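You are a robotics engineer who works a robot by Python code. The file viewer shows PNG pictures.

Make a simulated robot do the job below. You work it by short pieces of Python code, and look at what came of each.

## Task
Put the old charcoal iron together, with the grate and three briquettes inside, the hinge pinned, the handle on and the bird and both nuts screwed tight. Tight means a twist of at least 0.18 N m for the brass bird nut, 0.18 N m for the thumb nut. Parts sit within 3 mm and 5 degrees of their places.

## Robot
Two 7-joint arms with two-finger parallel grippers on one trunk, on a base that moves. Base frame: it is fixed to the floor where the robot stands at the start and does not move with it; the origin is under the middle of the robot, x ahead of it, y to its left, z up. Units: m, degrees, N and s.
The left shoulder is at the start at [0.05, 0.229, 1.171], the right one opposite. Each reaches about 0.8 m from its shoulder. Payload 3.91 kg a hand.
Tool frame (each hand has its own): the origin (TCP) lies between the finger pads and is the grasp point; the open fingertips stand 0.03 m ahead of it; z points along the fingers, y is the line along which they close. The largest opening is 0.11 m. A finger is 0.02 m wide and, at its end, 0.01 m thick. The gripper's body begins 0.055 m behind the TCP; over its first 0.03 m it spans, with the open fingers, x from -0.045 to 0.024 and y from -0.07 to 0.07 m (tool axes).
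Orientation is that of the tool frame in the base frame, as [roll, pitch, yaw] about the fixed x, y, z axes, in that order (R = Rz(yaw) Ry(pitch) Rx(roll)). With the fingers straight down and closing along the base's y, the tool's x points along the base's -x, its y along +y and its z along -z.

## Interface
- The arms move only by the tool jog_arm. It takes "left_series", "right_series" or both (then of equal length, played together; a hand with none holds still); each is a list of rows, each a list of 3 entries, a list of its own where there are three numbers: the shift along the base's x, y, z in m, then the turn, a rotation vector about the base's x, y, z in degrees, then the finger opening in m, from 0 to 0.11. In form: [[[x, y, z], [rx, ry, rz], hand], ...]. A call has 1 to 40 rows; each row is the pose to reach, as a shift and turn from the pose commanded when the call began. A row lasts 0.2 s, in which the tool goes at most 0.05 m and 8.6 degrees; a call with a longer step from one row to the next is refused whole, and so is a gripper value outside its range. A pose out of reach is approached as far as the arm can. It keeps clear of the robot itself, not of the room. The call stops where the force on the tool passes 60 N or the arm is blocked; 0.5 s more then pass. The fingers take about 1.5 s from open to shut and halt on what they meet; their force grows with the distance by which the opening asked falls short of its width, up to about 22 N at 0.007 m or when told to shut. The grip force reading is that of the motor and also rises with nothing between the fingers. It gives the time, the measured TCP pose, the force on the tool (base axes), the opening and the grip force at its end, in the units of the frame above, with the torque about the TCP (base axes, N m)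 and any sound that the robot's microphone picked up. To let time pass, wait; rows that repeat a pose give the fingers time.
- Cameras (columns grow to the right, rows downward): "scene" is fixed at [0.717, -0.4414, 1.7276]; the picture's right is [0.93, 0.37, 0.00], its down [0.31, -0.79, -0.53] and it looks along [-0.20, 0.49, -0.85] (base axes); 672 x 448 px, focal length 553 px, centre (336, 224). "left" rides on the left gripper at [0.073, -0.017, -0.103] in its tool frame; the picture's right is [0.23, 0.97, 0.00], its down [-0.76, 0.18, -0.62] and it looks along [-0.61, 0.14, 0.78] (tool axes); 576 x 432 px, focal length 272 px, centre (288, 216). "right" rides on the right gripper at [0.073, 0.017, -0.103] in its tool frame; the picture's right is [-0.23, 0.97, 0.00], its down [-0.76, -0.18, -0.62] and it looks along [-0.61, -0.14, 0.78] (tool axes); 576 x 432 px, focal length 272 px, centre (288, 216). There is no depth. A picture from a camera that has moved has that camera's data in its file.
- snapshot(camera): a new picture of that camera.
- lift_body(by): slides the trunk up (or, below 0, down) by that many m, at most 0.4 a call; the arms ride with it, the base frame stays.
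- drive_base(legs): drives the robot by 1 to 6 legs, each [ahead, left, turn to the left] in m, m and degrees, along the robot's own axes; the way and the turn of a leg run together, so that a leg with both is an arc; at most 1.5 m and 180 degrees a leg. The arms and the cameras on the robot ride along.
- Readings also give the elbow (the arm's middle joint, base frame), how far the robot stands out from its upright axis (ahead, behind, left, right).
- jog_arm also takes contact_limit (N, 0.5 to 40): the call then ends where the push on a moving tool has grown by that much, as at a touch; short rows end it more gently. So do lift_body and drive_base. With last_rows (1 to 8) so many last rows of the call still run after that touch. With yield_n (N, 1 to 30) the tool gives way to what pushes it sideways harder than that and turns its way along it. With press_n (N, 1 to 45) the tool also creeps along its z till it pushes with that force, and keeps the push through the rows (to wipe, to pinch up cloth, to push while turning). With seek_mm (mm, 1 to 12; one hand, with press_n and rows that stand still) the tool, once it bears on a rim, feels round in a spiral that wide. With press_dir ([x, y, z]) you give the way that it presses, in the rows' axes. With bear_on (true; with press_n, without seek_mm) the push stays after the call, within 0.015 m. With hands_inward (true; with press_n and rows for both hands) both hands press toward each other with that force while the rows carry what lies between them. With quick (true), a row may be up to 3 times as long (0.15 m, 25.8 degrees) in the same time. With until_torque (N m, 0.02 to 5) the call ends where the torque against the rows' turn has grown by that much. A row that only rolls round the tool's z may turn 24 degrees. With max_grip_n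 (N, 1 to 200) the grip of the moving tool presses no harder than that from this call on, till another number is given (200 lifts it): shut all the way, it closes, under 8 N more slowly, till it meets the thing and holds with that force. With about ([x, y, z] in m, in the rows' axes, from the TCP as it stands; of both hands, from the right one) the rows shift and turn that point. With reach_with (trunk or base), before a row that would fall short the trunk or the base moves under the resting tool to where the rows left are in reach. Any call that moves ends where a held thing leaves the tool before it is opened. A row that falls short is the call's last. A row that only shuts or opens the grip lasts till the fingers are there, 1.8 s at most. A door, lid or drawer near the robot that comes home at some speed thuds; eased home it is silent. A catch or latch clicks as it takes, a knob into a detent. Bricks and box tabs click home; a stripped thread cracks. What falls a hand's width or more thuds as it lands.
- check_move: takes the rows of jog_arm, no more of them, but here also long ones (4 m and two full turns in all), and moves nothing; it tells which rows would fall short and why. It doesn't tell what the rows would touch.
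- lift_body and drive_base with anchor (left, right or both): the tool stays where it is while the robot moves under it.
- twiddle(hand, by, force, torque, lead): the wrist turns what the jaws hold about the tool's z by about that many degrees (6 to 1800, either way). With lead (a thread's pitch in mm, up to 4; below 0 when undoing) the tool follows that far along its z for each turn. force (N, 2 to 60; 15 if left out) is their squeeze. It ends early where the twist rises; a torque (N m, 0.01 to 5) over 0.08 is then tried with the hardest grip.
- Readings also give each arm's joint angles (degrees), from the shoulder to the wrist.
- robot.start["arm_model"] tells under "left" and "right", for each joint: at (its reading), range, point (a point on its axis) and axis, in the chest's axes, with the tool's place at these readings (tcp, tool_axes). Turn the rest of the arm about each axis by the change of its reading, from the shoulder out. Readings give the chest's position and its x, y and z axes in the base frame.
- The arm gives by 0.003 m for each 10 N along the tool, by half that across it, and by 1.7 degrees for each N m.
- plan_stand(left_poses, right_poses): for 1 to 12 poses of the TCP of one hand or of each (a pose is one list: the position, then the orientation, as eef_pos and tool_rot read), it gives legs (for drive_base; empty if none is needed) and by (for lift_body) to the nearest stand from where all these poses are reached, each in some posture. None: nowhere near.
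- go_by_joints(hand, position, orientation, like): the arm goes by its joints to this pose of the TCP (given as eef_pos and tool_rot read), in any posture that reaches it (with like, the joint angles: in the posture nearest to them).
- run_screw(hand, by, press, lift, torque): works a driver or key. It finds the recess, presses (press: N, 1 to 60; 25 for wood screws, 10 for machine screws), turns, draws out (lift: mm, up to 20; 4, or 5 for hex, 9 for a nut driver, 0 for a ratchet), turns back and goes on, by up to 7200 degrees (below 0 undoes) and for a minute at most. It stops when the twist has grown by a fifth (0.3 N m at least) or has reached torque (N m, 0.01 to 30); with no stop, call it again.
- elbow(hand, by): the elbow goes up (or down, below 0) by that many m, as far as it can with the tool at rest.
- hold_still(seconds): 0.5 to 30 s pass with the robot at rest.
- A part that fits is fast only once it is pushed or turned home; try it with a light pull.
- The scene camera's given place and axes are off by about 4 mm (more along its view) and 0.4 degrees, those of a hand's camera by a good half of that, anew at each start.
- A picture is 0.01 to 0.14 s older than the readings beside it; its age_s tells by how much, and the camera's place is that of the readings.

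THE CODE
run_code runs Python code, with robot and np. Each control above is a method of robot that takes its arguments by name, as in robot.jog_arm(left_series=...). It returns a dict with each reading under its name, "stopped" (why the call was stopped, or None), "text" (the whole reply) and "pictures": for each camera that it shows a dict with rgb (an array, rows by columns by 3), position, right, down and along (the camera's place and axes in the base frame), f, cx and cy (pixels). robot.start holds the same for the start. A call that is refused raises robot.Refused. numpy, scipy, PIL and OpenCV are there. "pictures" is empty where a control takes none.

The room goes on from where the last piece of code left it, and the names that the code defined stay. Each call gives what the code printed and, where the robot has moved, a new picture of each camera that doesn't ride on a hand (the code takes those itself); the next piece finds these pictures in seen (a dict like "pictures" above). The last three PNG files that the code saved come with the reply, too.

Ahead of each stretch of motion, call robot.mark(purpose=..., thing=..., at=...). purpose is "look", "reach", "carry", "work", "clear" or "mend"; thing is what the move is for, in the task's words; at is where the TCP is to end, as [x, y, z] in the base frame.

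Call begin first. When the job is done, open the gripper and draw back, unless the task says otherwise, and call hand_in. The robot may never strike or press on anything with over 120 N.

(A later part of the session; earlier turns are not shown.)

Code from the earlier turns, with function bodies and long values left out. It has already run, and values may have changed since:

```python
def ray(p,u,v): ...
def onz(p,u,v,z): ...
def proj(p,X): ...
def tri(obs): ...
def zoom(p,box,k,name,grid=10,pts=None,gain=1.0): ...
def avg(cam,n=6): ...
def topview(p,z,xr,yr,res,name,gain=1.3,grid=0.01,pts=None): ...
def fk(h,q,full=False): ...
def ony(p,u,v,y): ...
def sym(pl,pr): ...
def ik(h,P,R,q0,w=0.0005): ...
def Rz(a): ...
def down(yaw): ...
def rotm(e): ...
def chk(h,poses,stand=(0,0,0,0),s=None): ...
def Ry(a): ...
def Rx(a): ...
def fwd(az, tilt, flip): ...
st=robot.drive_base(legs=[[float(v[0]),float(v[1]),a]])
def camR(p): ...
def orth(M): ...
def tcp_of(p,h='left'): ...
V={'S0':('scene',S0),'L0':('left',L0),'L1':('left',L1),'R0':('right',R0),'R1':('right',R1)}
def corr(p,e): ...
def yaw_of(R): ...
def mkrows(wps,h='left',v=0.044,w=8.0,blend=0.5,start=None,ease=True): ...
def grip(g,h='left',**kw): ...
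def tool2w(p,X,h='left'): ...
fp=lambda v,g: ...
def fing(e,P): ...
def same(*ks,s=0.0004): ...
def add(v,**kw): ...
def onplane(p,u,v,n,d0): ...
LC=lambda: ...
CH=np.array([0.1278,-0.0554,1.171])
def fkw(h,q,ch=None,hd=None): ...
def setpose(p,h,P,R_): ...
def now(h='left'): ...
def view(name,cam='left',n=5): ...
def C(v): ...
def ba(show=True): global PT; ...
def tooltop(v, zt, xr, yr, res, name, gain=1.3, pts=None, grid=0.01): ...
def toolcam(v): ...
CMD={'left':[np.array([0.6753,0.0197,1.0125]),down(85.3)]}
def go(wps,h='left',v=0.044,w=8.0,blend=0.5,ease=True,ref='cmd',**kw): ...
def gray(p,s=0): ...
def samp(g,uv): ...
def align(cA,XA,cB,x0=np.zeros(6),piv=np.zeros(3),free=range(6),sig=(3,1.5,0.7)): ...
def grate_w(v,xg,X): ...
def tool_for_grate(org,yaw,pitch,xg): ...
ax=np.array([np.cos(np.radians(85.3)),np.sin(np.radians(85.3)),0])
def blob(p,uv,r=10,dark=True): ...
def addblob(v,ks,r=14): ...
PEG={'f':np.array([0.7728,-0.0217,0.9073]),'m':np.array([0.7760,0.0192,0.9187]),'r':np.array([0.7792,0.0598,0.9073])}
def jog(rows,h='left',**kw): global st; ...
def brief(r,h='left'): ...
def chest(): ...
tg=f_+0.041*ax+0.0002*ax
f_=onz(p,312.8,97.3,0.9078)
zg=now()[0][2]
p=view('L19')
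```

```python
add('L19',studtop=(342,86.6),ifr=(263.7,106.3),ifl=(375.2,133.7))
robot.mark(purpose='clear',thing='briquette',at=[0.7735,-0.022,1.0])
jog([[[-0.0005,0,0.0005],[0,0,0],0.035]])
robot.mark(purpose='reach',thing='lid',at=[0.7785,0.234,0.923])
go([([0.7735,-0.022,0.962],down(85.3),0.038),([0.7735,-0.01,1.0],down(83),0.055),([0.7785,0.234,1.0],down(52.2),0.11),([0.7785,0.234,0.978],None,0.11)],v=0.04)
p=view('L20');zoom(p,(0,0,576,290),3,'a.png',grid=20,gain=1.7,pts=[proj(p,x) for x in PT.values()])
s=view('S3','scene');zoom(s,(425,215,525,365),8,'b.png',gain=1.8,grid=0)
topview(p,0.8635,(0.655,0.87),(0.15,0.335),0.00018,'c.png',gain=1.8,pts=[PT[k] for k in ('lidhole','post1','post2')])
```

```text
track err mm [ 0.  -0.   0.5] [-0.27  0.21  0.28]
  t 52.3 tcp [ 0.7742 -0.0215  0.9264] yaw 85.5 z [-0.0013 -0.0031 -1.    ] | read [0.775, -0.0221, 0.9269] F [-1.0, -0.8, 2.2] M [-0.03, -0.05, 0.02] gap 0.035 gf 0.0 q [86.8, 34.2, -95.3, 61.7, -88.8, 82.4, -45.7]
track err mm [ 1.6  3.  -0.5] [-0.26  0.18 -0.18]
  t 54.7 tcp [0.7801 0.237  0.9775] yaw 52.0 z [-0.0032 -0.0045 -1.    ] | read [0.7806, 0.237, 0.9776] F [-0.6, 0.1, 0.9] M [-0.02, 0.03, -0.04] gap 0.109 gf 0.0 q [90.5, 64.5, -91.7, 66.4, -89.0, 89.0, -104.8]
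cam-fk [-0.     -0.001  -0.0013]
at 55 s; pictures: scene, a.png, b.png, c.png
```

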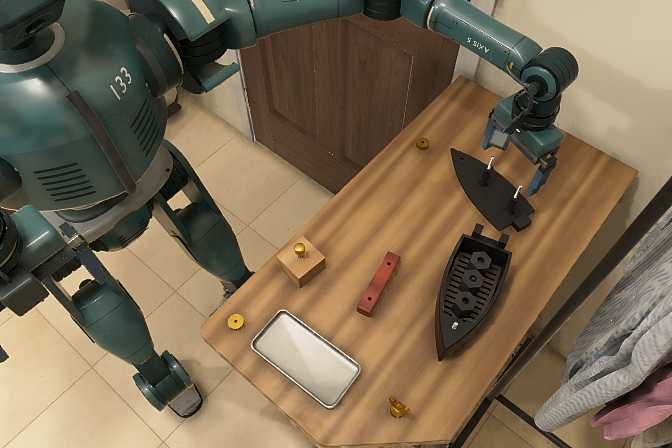

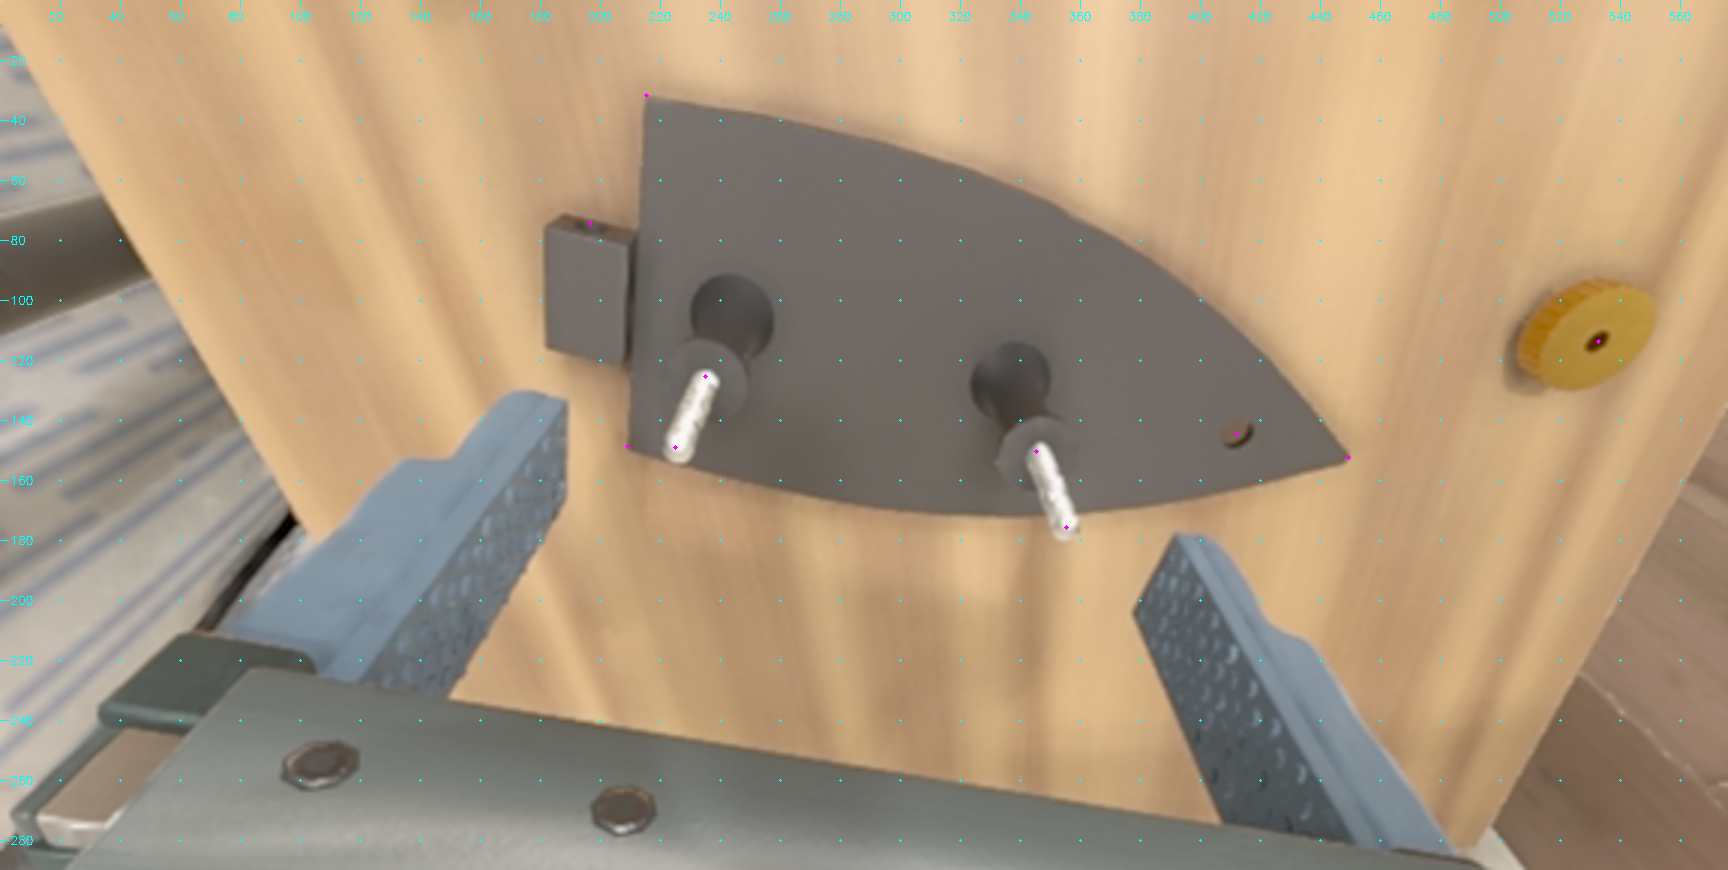

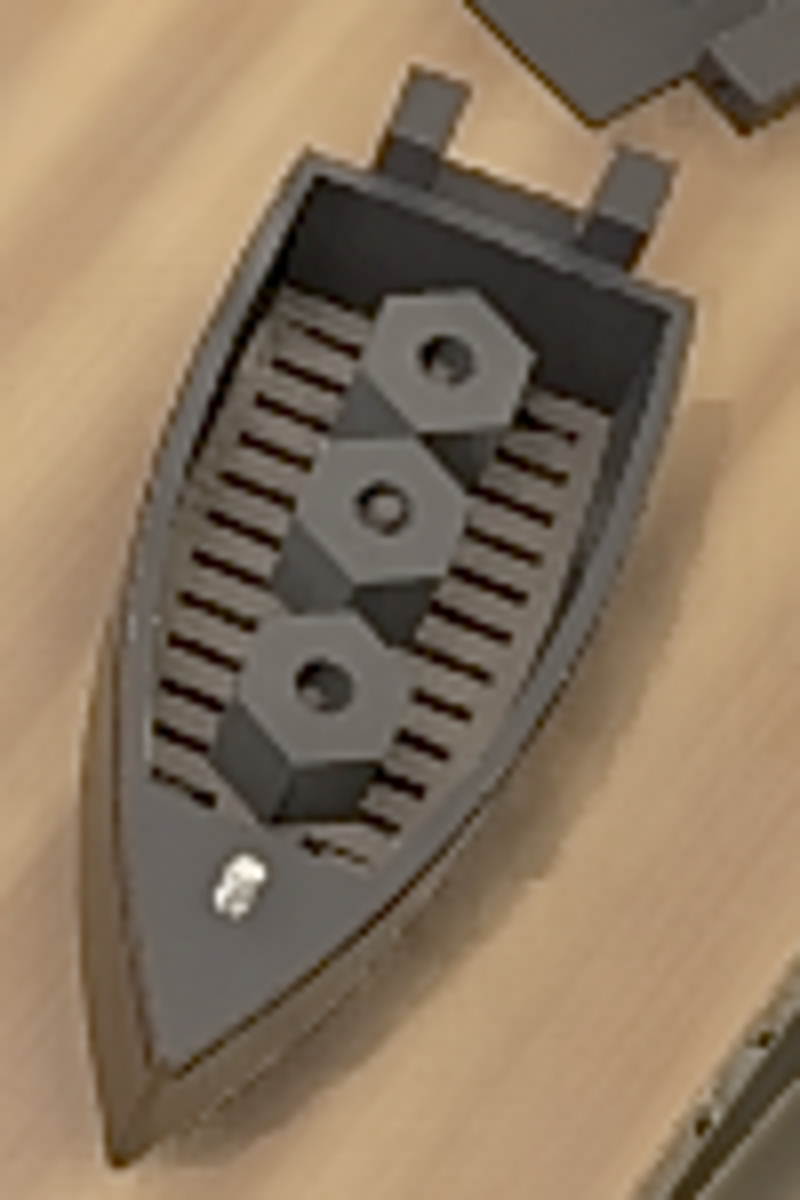

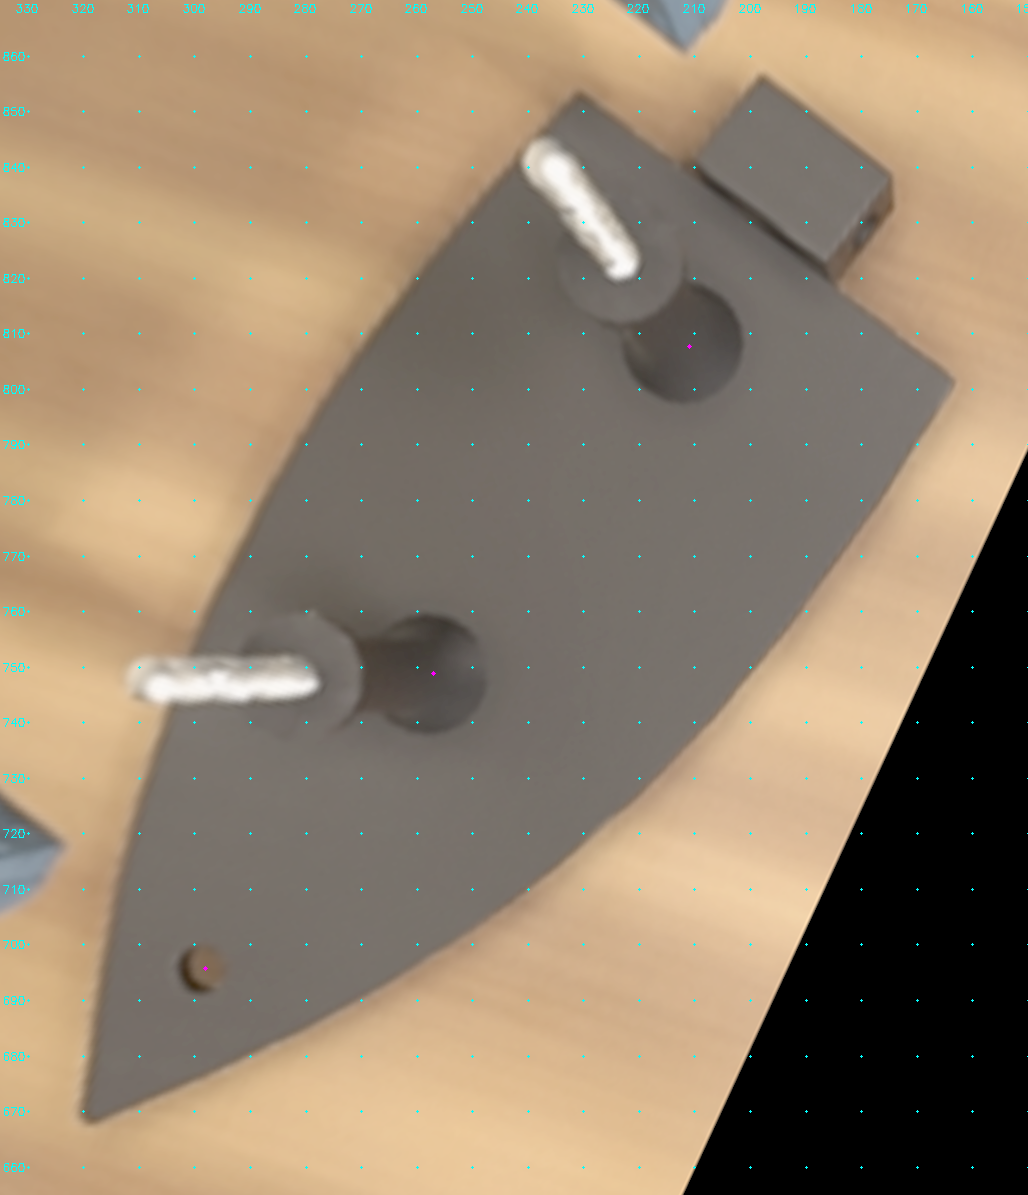

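```python
w2=lambda v,X:tuple(proj(C(v),X))
add('L20',lidhole=w2('L20',[0.6958,0.2985,0.8635]),lid_c1=w2('L20',[0.8015,0.163,0.8635]),lid_c2=w2('L20',[0.8535,0.2308,0.8635]));addblob('L20',['nutL'],8)
go([([0.7785,0.2347,0.922],down(52.5),0.11)],v=0.02)
grip(0.0)
p=view('L21');zoom(p,(0,0,576,290),3,'a.png',grid=20,gain=1.7,pts=[proj(p,x) for x in PT.values()])
zl=now()[0][2]-0.8637;print(zl)
tooltop('L21',zl,(-0.06,0.06),(-0.1,0.15),0.00015,'b.png',gain=1.8)
```

```text
L20 nutL [532.47 113.95] 6.5 [532.9094 113.6796]
track err mm [ 0.3 -0.5 -0.6] [-0.12  0.2   0.11]
  t 55.9 tcp [0.7788 0.2342 0.9214] yaw 52.6 z [-0.0035 -0.002  -1.    ] | read [0.7791, 0.2341, 0.9221] F [0.1, 0.4, 0.4] M [-0.03, 0.02, 0.01] gap 0.109 gf 0.1 q [85.7, 63.6, -95.3, 65.8, -87.8, 81.0, -104.0]
track err mm [-0.1  0.3  0.2] [0.01 0.26 0.19]
  t 57.0 tcp [0.7784 0.235  0.9222] yaw 52.7 z [-0.0045  0.0002 -1.    ] | read [0.7791, 0.2345, 0.9238] F [0.0, 1.1, 0.3] M [-0.01, 0.02, -0.02] gap 0.0925 gf 21.9 q [85.8, 63.7, -95.3, 65.9, -87.9, 81.2, -103.9]
cam-fk [ 0.0004 -0.001   0.0006]
0.05851665863568445
at 57 s; pictures: scene, a.png, b.png
```

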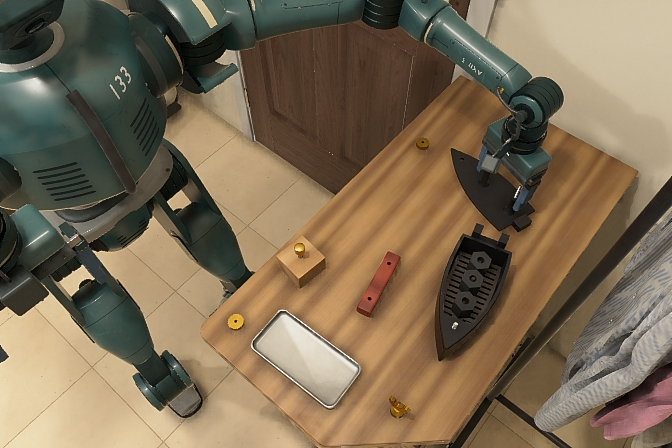

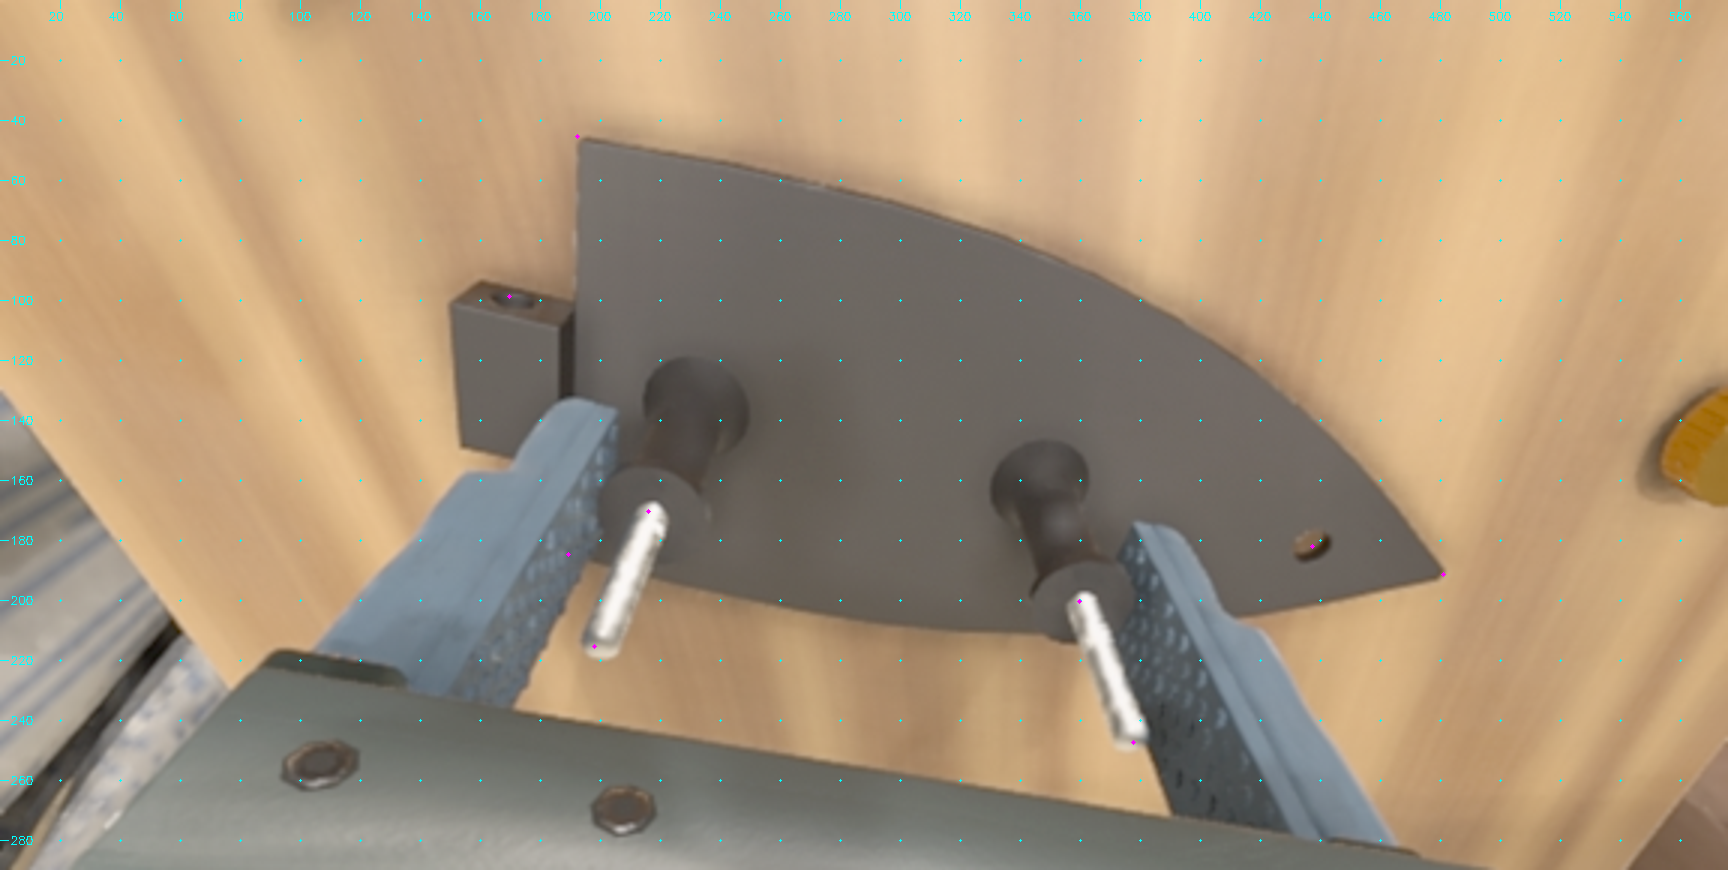

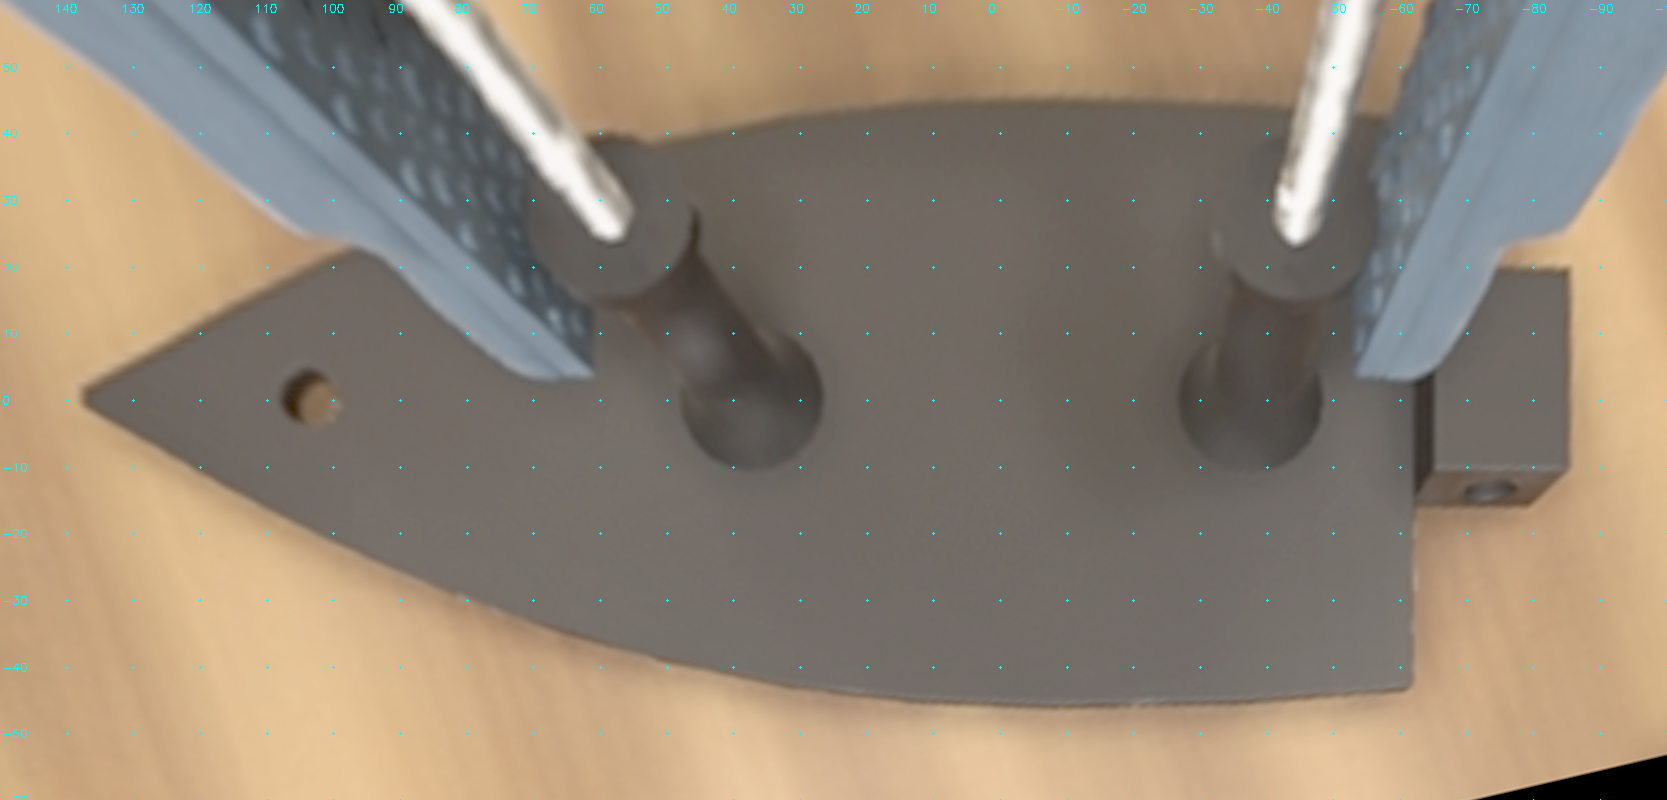

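```python
robot.mark(purpose='carry',thing='lid',at=[0.7763,0.0261,0.9877])
go([([0.7785,0.2347,0.96],down(53),0),([0.777,0.19,1.03],down(90),0),([0.7763,0.0261,1.035],down(175.2),0),([0.7763,0.0261,1.012],None,0)],v=0.025,w=7.5)
p=view('L22');ba(show=['if','ir','stud','or','lug','nose','knh','lid']);p=C('L22')
zoom(p,(0,0,576,290),3,'a.png',grid=20,gain=1.7,pts=[proj(p,x) for x in PT.values()])
tooltop('L22',zl,(-0.06,0.06),(-0.1,0.15),0.00015,'b.png',gain=1.8)
s=view('S4','scene');zoom(s,(425,215,525,365),8,'c.png',gain=1.8)
```

```text
track err mm [-0.8 -0.3 -0.9] [-0.2  -0.28 -0.37]
  t 61.6 tcp [0.7755 0.0258 1.0111] yaw 174.8 z [ 0.0049 -0.0035 -1.    ] | read [0.7749, 0.0266, 1.0112] F [0.6, -0.6, -5.1] M [0.05, -0.03, 0.01] gap 0.0925 gf 22.2 q [94.7, 41.9, -92.5, 67.2, -87.1, 91.6, 41.4]
cam-fk [0.0009 0.0003 0.0006]
scene [ 0.0022 -0.0027  0.003  -0.0011  0.0018  0.0072] +- [0.0017 0.0017 0.0012 0.0018 0.0018 0.0011]
left [-0.0013  0.      0.0001 -0.0009 -0.003  -0.0007] +- [0.0002 0.0005 0.0007 0.0013 0.0009 0.0009]
right [-0.0015 -0.0002  0.0014 -0.0047 -0.0033  0.0003] +- [0.0009 0.0012 0.0011 0.0022 0.0018 0.0014]
fing [-0.0005  0.0007 -0.0002  0.     -0.     -0.    ] +- [0.0001 0.0002 0.0007 1.     1.     1.    ]
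lidtip [0.6679 0.3196 0.8633] {'S0': [-0.4, 0.5], 'L0': [0.2, 0.3], 'R0': [0.3, 0.0], 'L1': [-0.2, 0.0]}
lidhole [0.6959 0.2981 0.8642] {'S0': [0.0, 0.0], 'L0': [-0.1, 0.0], 'R0': [-0.2, 0.1], 'L1': [0.0, -0.1], 'L20': [0.0, 0.1]}
lid_c1 [0.8016 0.1628 0.8626] {'S0': [0.0, -0.1], 'L1': [0.1, 0.2], 'L2': [-0.1, -0.2], 'L20': [0.1, 0.0]}
lid_c2 [0.8541 0.2308 0.8624] {'S0': [0.0, 0.2], 'L1': [0.1, 0.1], 'L2': [0.3, 0.3], 'L20': [-0.2, -0.1]}
nose [ 0.7643 -0.1123  0.9254] {'L1': [-0.3, 0.2], 'R1': [0.2, -0.2]}
noseb [ 0.7655 -0.1116  0.8605] {'S0': [0.0, -0.5], 'L1': [0.0, 0.1], 'R1': [-0.5, 0.1]}
ifl [ 0.747  -0.0597  0.9261] {'S0': [0.0, 0.1], 'L1': [-0.8, -0.1], 'R1': [-0.2, -0.7], 'L9': [-0.1, 0.1], 'L8': [0.1, -0.0], 'L7': [-0.2, -0.0], 'L18': [0.1, 0.1], 'L19': [-0.0, 0.0]}
ifr [ 0.7913 -0.0634  0.9254] {'S0': [0.2, 0.1], 'L1': [-0.3, 0.3], 'L9': [0.1, -0.0], 'L18': [-0.0, 0.2], 'L19': [0.1, -0.1]}
studtop [ 0.7679 -0.0775  0.9418] {'S0': [0.0, 0.1], 'L1': [0.6, -0.9], 'R1': [0.5, 0.4], 'L9': [0.1, -0.3], 'L18': [-0.1, -0.1], 'L19': [0.0, 0.1]}
irr [0.8195 0.0803 0.9255] {'L4': [-0.1, 0.0], 'S0': [-0.1, 0.0]}
irl [0.7434 0.0861 0.9257] {'L4': [0.1, -0.0], 'S0': [0.2, 0.0]}
orr [0.8243 0.0847 0.9256] {'L4': [0.0, 0.1], 'S0': [0.0, 0.2]}
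orl [0.7392 0.0919 0.9255] {'L4': [-0.1, 0.0], 'S0': [-0.3, -0.1]}
lugF_fo [0.8101 0.0871 0.9412] {'L4': [0.1, -0.1], 'S0': [0.4, -0.1]}
lugF_fi [0.7976 0.0884 0.941 ] {'L4': [-0.0, -0.1], 'S0': [-0.1, -0.2]}
lugF_ri [0.7995 0.1058 0.941 ] {'L4': [-0.0, 0.1], 'S0': [-0.0, 0.1]}
lugF_ro [0.8119 0.1049 0.9411] {'L4': [0.1, 0.0], 'S0': [0.1, 0.2]}
lugN_fi [0.7656 0.0909 0.941 ] {'L4': [-0.0, 0.1], 'S0': [-0.1, 0.2]}
lugN_fo [0.7534 0.0919 0.9409] {'L4': [-0.1, 0.1], 'S0': [-0.4, 0.1]}
knh [0.8268 0.1786 0.8675] {'L4': [0.4, -0.1], 'S0': [0.1, 1.3], 'L2': [-0.1, 0.4]}
at 62 s; pictures: scene, a.png, b.png, c.png
```

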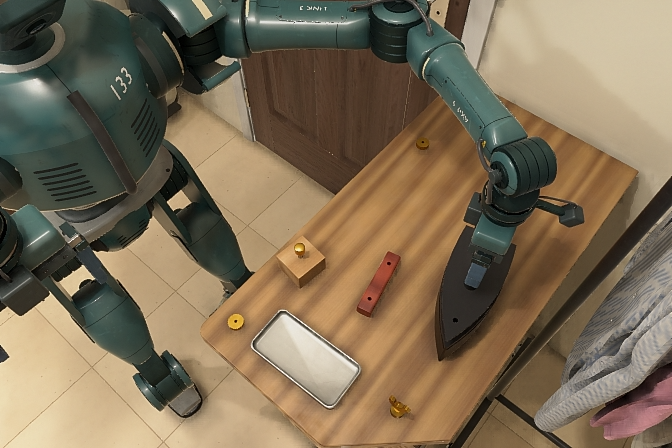

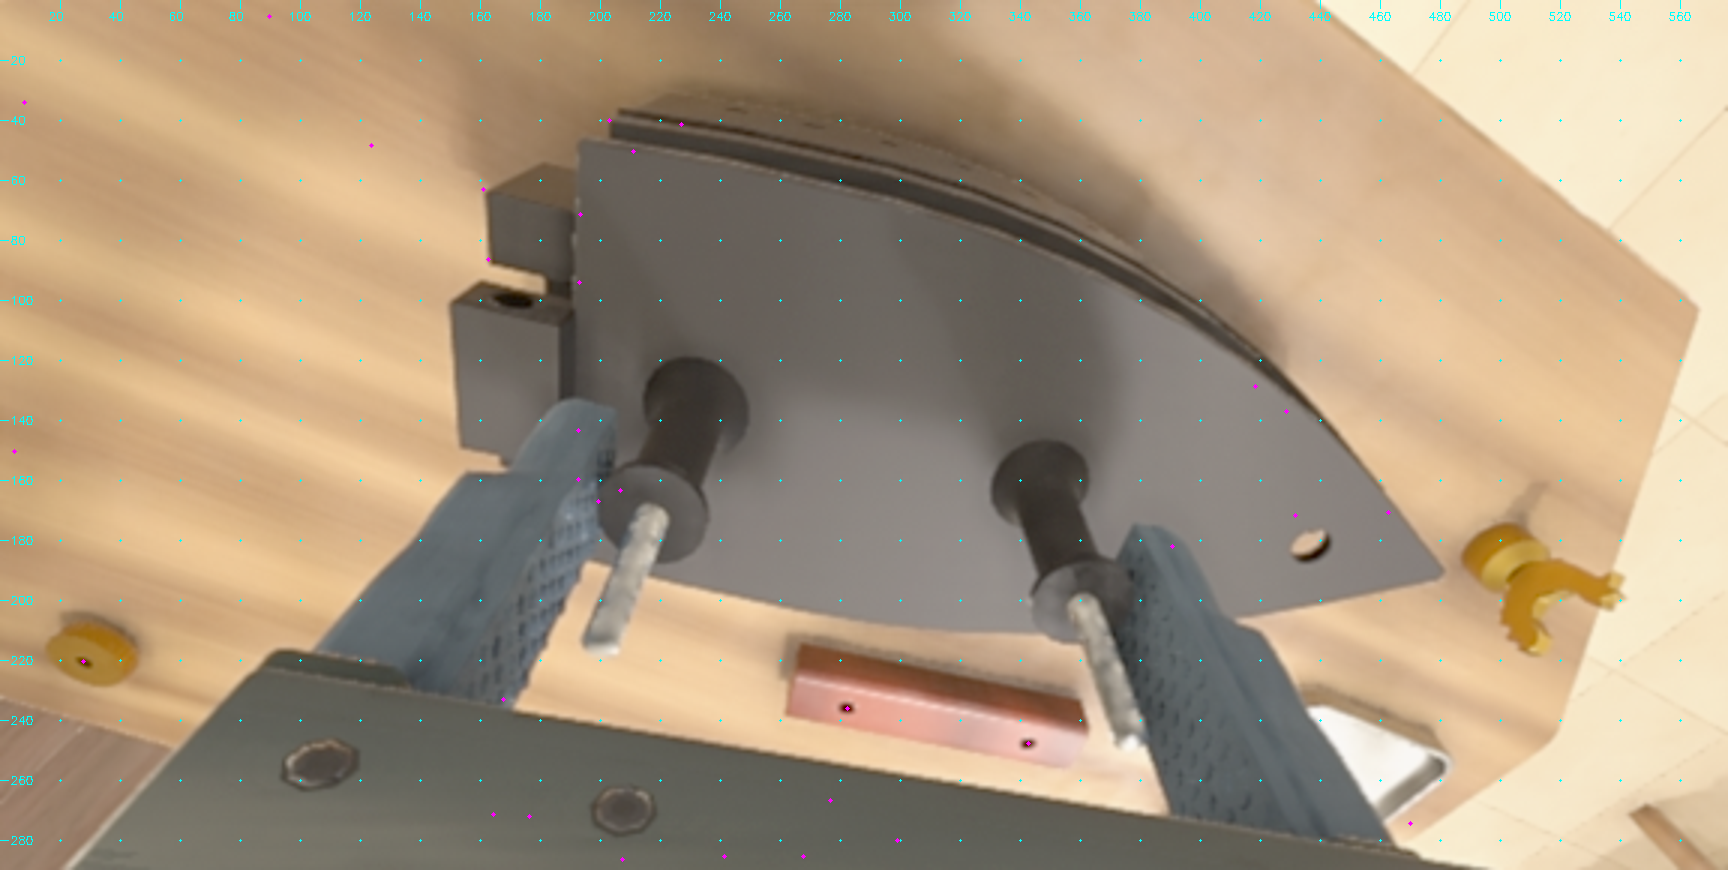

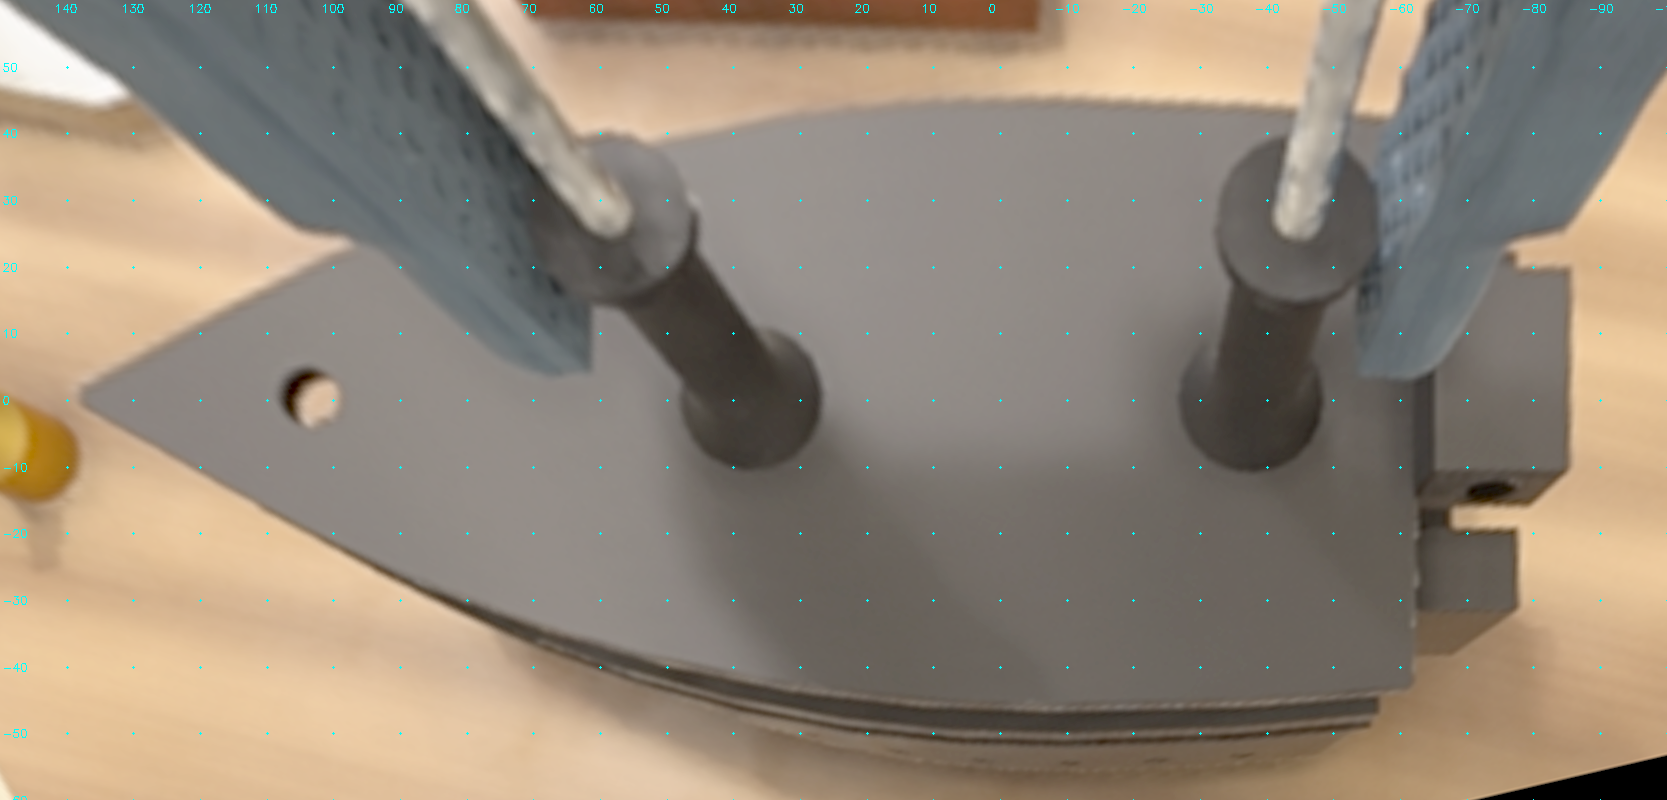

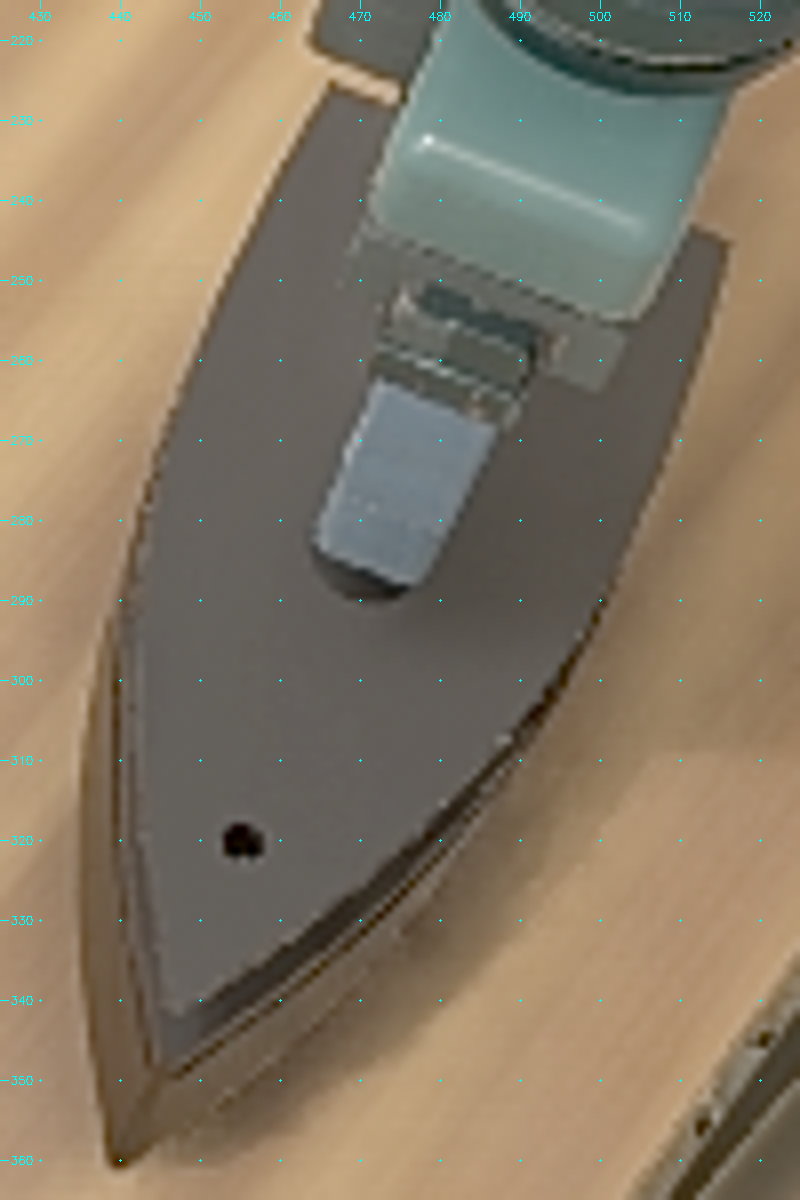

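```python
zoom(p,(140,25,240,160),10,'a.png',gain=1.7,grid=5,pts=[proj(p,PT[k]) for k in ('orr','lugF_ro','lugF_ri')])
addblob('L22',['h1','h2','nutL'],5)
print(blob(s,(455.3,320),5), onz(s,*blob(s,(455.3,320),5)[0],1.0111-zl+0.0004))
zoom(p,(470,160,560,230),12,'b.png',gain=1.2,grid=5)
zoom(C('L10'),(75,120,170,195),12,'c.png',gain=1.2,grid=5)
```

```text
L22 h1 [342.62 247.94] 3.7 [342.9454 247.9488]
L22 h2 [282.21 236.1 ] 3.9 [282.5914 236.2333]
L22 nutL [ 28.19 220.85] 3.5 [ 27.861  220.5773]
((np.float64(455.36), np.float64(320.21)), np.float64(4.7)) [ 0.766 -0.078  0.953]
at 62 s; pictures: a.png, b.png, c.png
```

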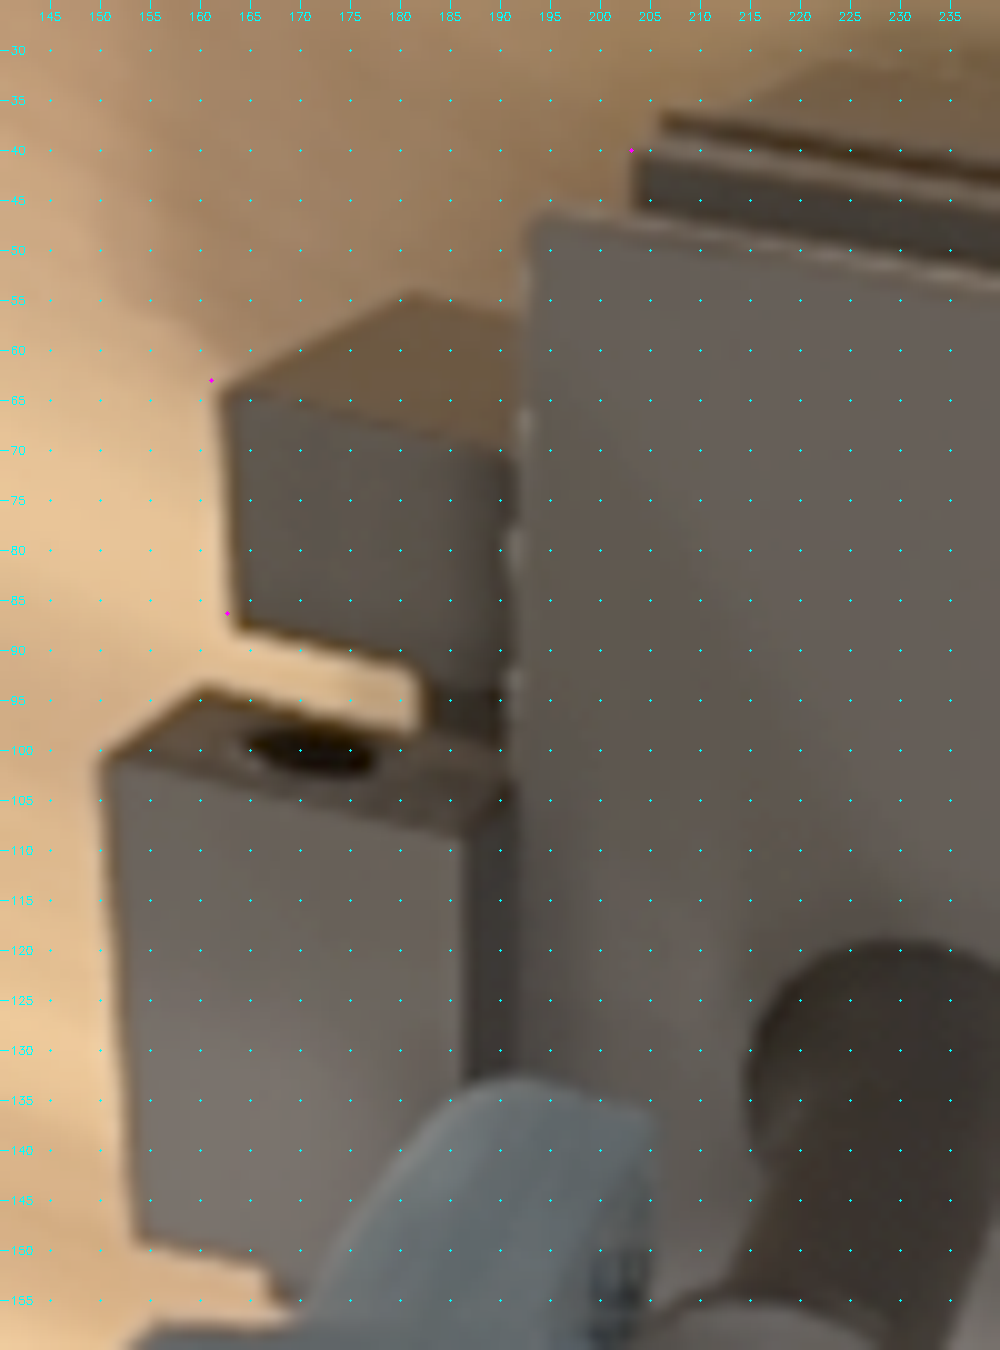

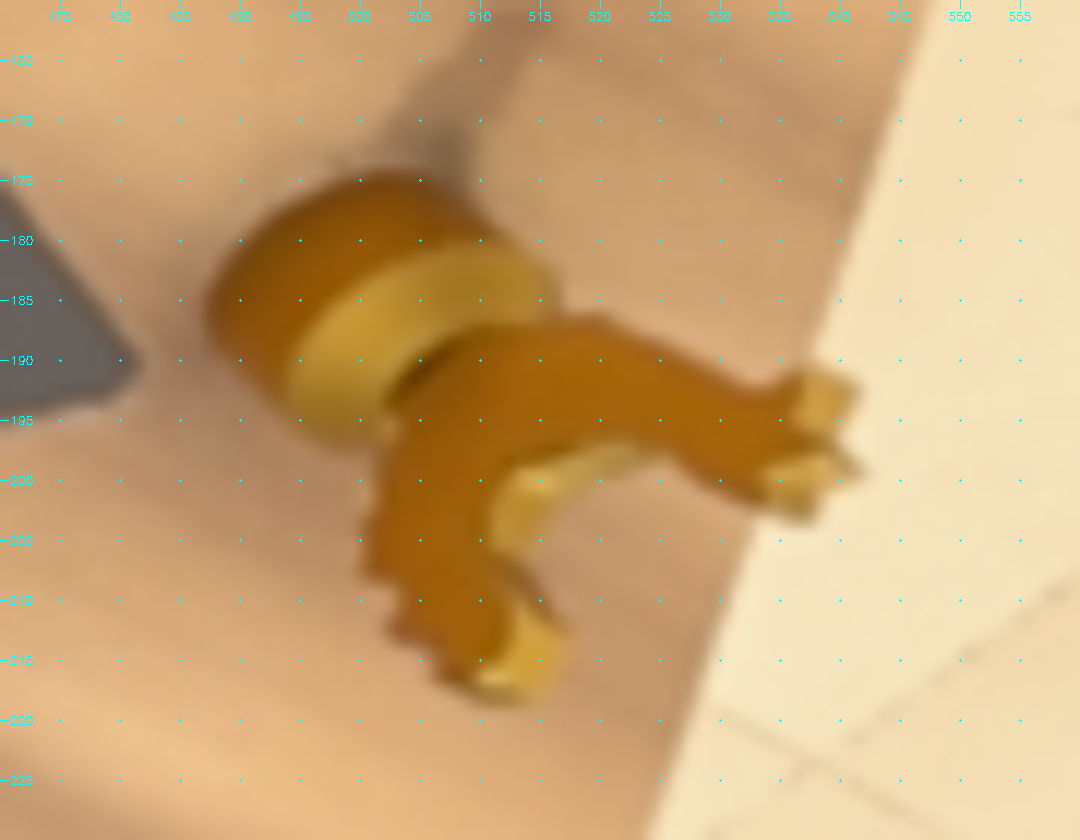

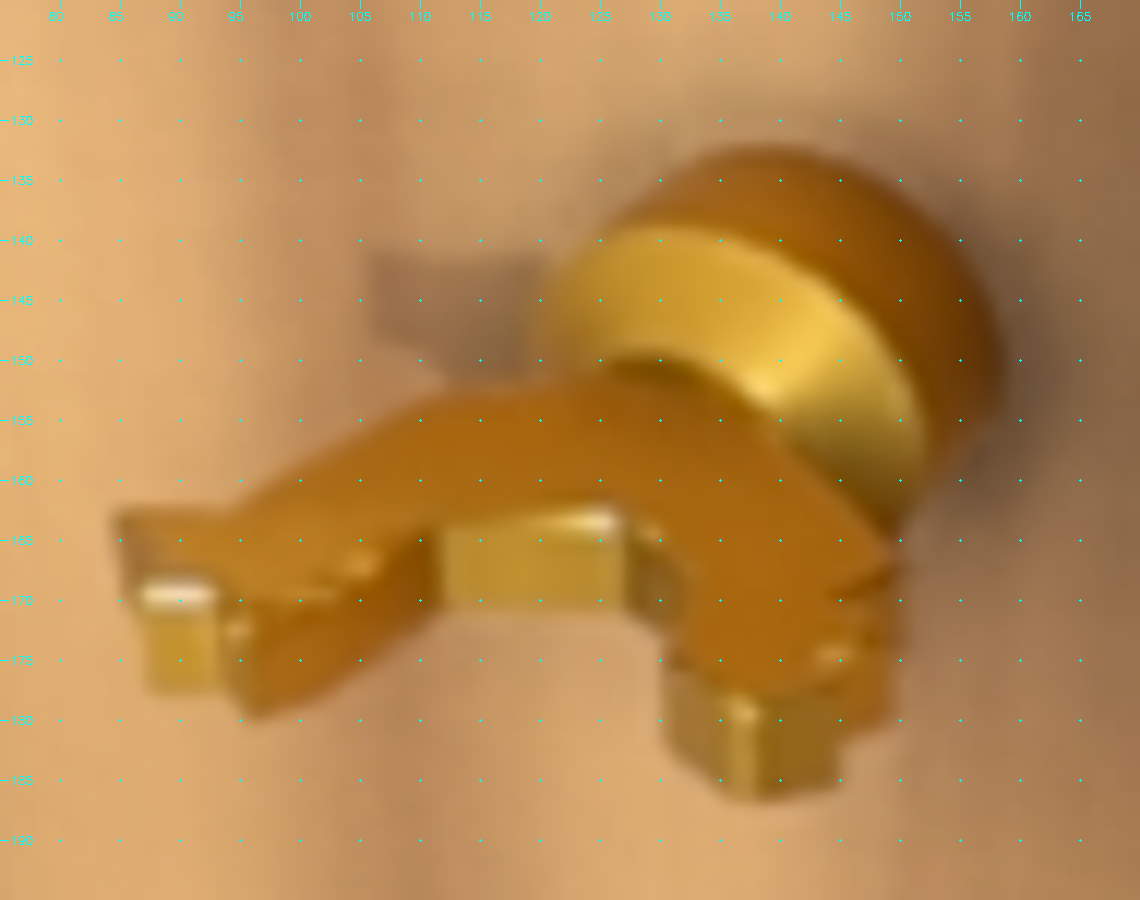

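```python
add('L22',orr=(203.1,40.2),lugF_ro=(161.7,63.7),lugF_ri=(163.3,87.7))
ba(show=['stud','or','lug','h']);p=C('L22')
def pose_ba(v):
    h=V[v][0];c=C(v);c0=toolcam(v)
    Rp=camR(c)@camR(c0).T; return c['position']-Rp@c0['position'],Rp
P,Rp=pose_ba('L22');print(P,now()[0])
hole=P+Rp@[0.0004,0.1036,-zl]; print('hole',hole,'stud',PT['studtop'])
tc=toolcam('L22')
kb=onz(tc,160.3,93.3,-zl-0.0035); kt=onplane(tc,149.8,101,[1,0,0],kb[0]); kt2=onz(tc,153.3,149.2,kt[2]); kf=onz(tc,186.3,109,kt[2]);print(kb,kt,kt2,kf,onplane(tc,170.7,100.1,[1,0,0],kb[0]))
lat=np.array([ax[1],-ax[0],0])
B=lambda X:np.array([(X-PT['studtop'])@lat,(X-PT['studtop'])@ax,X[2]])*1000
for n_,X in [('hole',hole),('kb',P+Rp@kb),('kt2',P+Rp@kt2),('kf',P+Rp@kf),('lidcorner',P+Rp@onz(tc,193.2,46.8,-zl))]+[(k,PT[k]) for k in PT if k.startswith(('lug','or','ir','if','nose'))]: print(n_,B(X).round(1))
```

```text
scene [ 0.0024 -0.0025  0.003  -0.0009  0.0015  0.0073] +- [0.0016 0.0016 0.0012 0.0017 0.0017 0.0011]
left [-0.0012  0.      0.     -0.0008 -0.0031 -0.0006] +- [0.0002 0.0005 0.0006 0.0012 0.0008 0.0008]
right [-0.0015 -0.0003  0.0014 -0.0047 -0.0034  0.0003] +- [0.0009 0.0012 0.0011 0.0022 0.0018 0.0014]
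fing [-0.0005  0.0007 -0.0002  0.     -0.     -0.    ] +- [0.0001 0.0002 0.0006 1.     1.     1.    ]
h1 [ 0.6275 -0.0596  0.882 ] {'S0': [-0.1, -0.1], 'R0': [-0.1, -0.1], 'L0': [0.1, -0.0], 'L1': [0.2, 0.0], 'R1': [0.0, 0.2], 'L5': [-0.0, 0.0], 'L9': [0.1, 0.0], 'L22': [0.1, 0.0]}
h2 [0.6367 0.0147 0.8822] {'S0': [-0.1, -0.1], 'R0': [0.1, -0.1], 'L1': [0.1, 0.1], 'L5': [0.1, 0.1], 'L6': [-0.2, -0.1], 'L7': [0.3, 0.1], 'L8': [-0.2, -0.1], 'L9': [-0.1, -0.0], 'L22': [0.2, 0.1]}
studtop [ 0.7678 -0.0775  0.9417] {'S0': [0.0, 0.1], 'L1': [0.6, -0.9], 'R1': [0.5, 0.4], 'L9': [0.1, -0.3], 'L18': [-0.1, -0.1], 'L19': [0.0, 0.1]}
orr [0.8243 0.0847 0.9256] {'L4': [0.0, 0.1], 'S0': [0.1, 0.2], 'L22': [0.0, 0.0]}
orl [0.7392 0.0919 0.9255] {'L4': [-0.1, 0.0], 'S0': [-0.3, -0.1]}
lugF_fo [0.8099 0.0868 0.9416] {'L4': [0.1, -0.1], 'S0': [0.3, -0.1]}
lugF_fi [0.7974 0.0881 0.9413] {'L4': [-0.1, -0.1], 'S0': [-0.1, -0.2]}
lugF_ri [0.7991 0.1053 0.9415] {'L4': [0.0, 0.1], 'S0': [-0.2, 0.1], 'L22': [0.0, -0.1]}
lugF_ro [0.8117 0.1045 0.9414] {'L4': [-0.0, -0.0], 'S0': [0.1, 0.2], 'L22': [-0.1, 0.1]}
lugN_fi [0.7654 0.0906 0.9413] {'L4': [-0.1, 0.1], 'S0': [-0.2, 0.2]}
lugN_fo [0.7533 0.0916 0.9413] {'L4': [-0.1, 0.1], 'S0': [-0.4, 0.1]}
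[0.7756 0.0257 1.0112] [0.7755 0.0258 1.0111]
hole [ 0.7661 -0.0776  0.953 ] stud [ 0.7678 -0.0775  0.9417]
[-0.0148 -0.0807 -0.062 ] [-0.0148 -0.0806 -0.047 ] [ 0.0133 -0.0808 -0.047 ] [-0.015  -0.0618 -0.047 ] [-0.0148 -0.0726 -0.0552]
hole [ -1.7  -0.2 953. ]
kb [ 15.  183.9 949. ]
kt2 [-13.1 184.4 963.9]
kf [ 15.  165.1 964.1]
lidcorner [ 43.1 164.7 952.7]
nose [ -0.7 -35.  925.4]
noseb [  0.4 -34.2 860.5]
ifl [-22.3  16.  926. ]
ifr [ 22.3  16.  925.4]
irr [ 38.6 161.4 925.5]
irl [-37.7 161.1 925.6]
orr [ 43.  166.3 925.6]
orl [-42.4 166.5 925.5]
lugF_fo [ 28.5 167.2 941.6]
lugF_fi [ 15.9 167.5 941.3]
lugF_ri [ 16.2 184.8 941.5]
lugF_ro [ 28.8 185.  941.4]
lugN_fi [-16.2 167.3 941.3]
lugN_fo [-28.4 167.3 941.3]
at 62 s; pictures: none, as the robot has not moved
```

```python
P0,R0_=now();d=0.0005*ax+0.0001*lat
go([(P0+d+[0,0,-0.003],Rz(0.85)@R0_,0),(P0+d+[0,0,-0.027],None,0)],v=0.003,ref='now',contact_limit=5)
p=view('L23');zoom(p,(0,0,576,290),3,'a.png',grid=20,gain=1.7,pts=[proj(p,x) for x in PT.values()])
tooltop('L23',zl,(-0.06,0.06),(-0.1,0.15),0.00015,'b.png',gain=1.8)
```

```text
track err mm [-0.2 -0.8  0. ] [-0.15 -0.19 -0.09]
  t 64.4 tcp [0.7762 0.0258 0.9888] yaw 176.0 z [ 0.0033 -0.0026 -1.    ] | read [0.7758, 0.0248, 0.9901] F [0.2, -0.2, -3.7] M [-0.02, 0.06, -0.01] gap 0.0925 gf 21.7 q [93.6, 41.8, -94.9, 67.1, -86.6, 88.5, 42.4]
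   > stopped in row 11 (left hand): the force on the tool changed by as much as was asked; the commanded pose now lies on the row's line, as far along as the tool got
cam-fk [ 0.0003 -0.0009  0.0004]
at 64 s; pictures: scene, a.png, b.png
```

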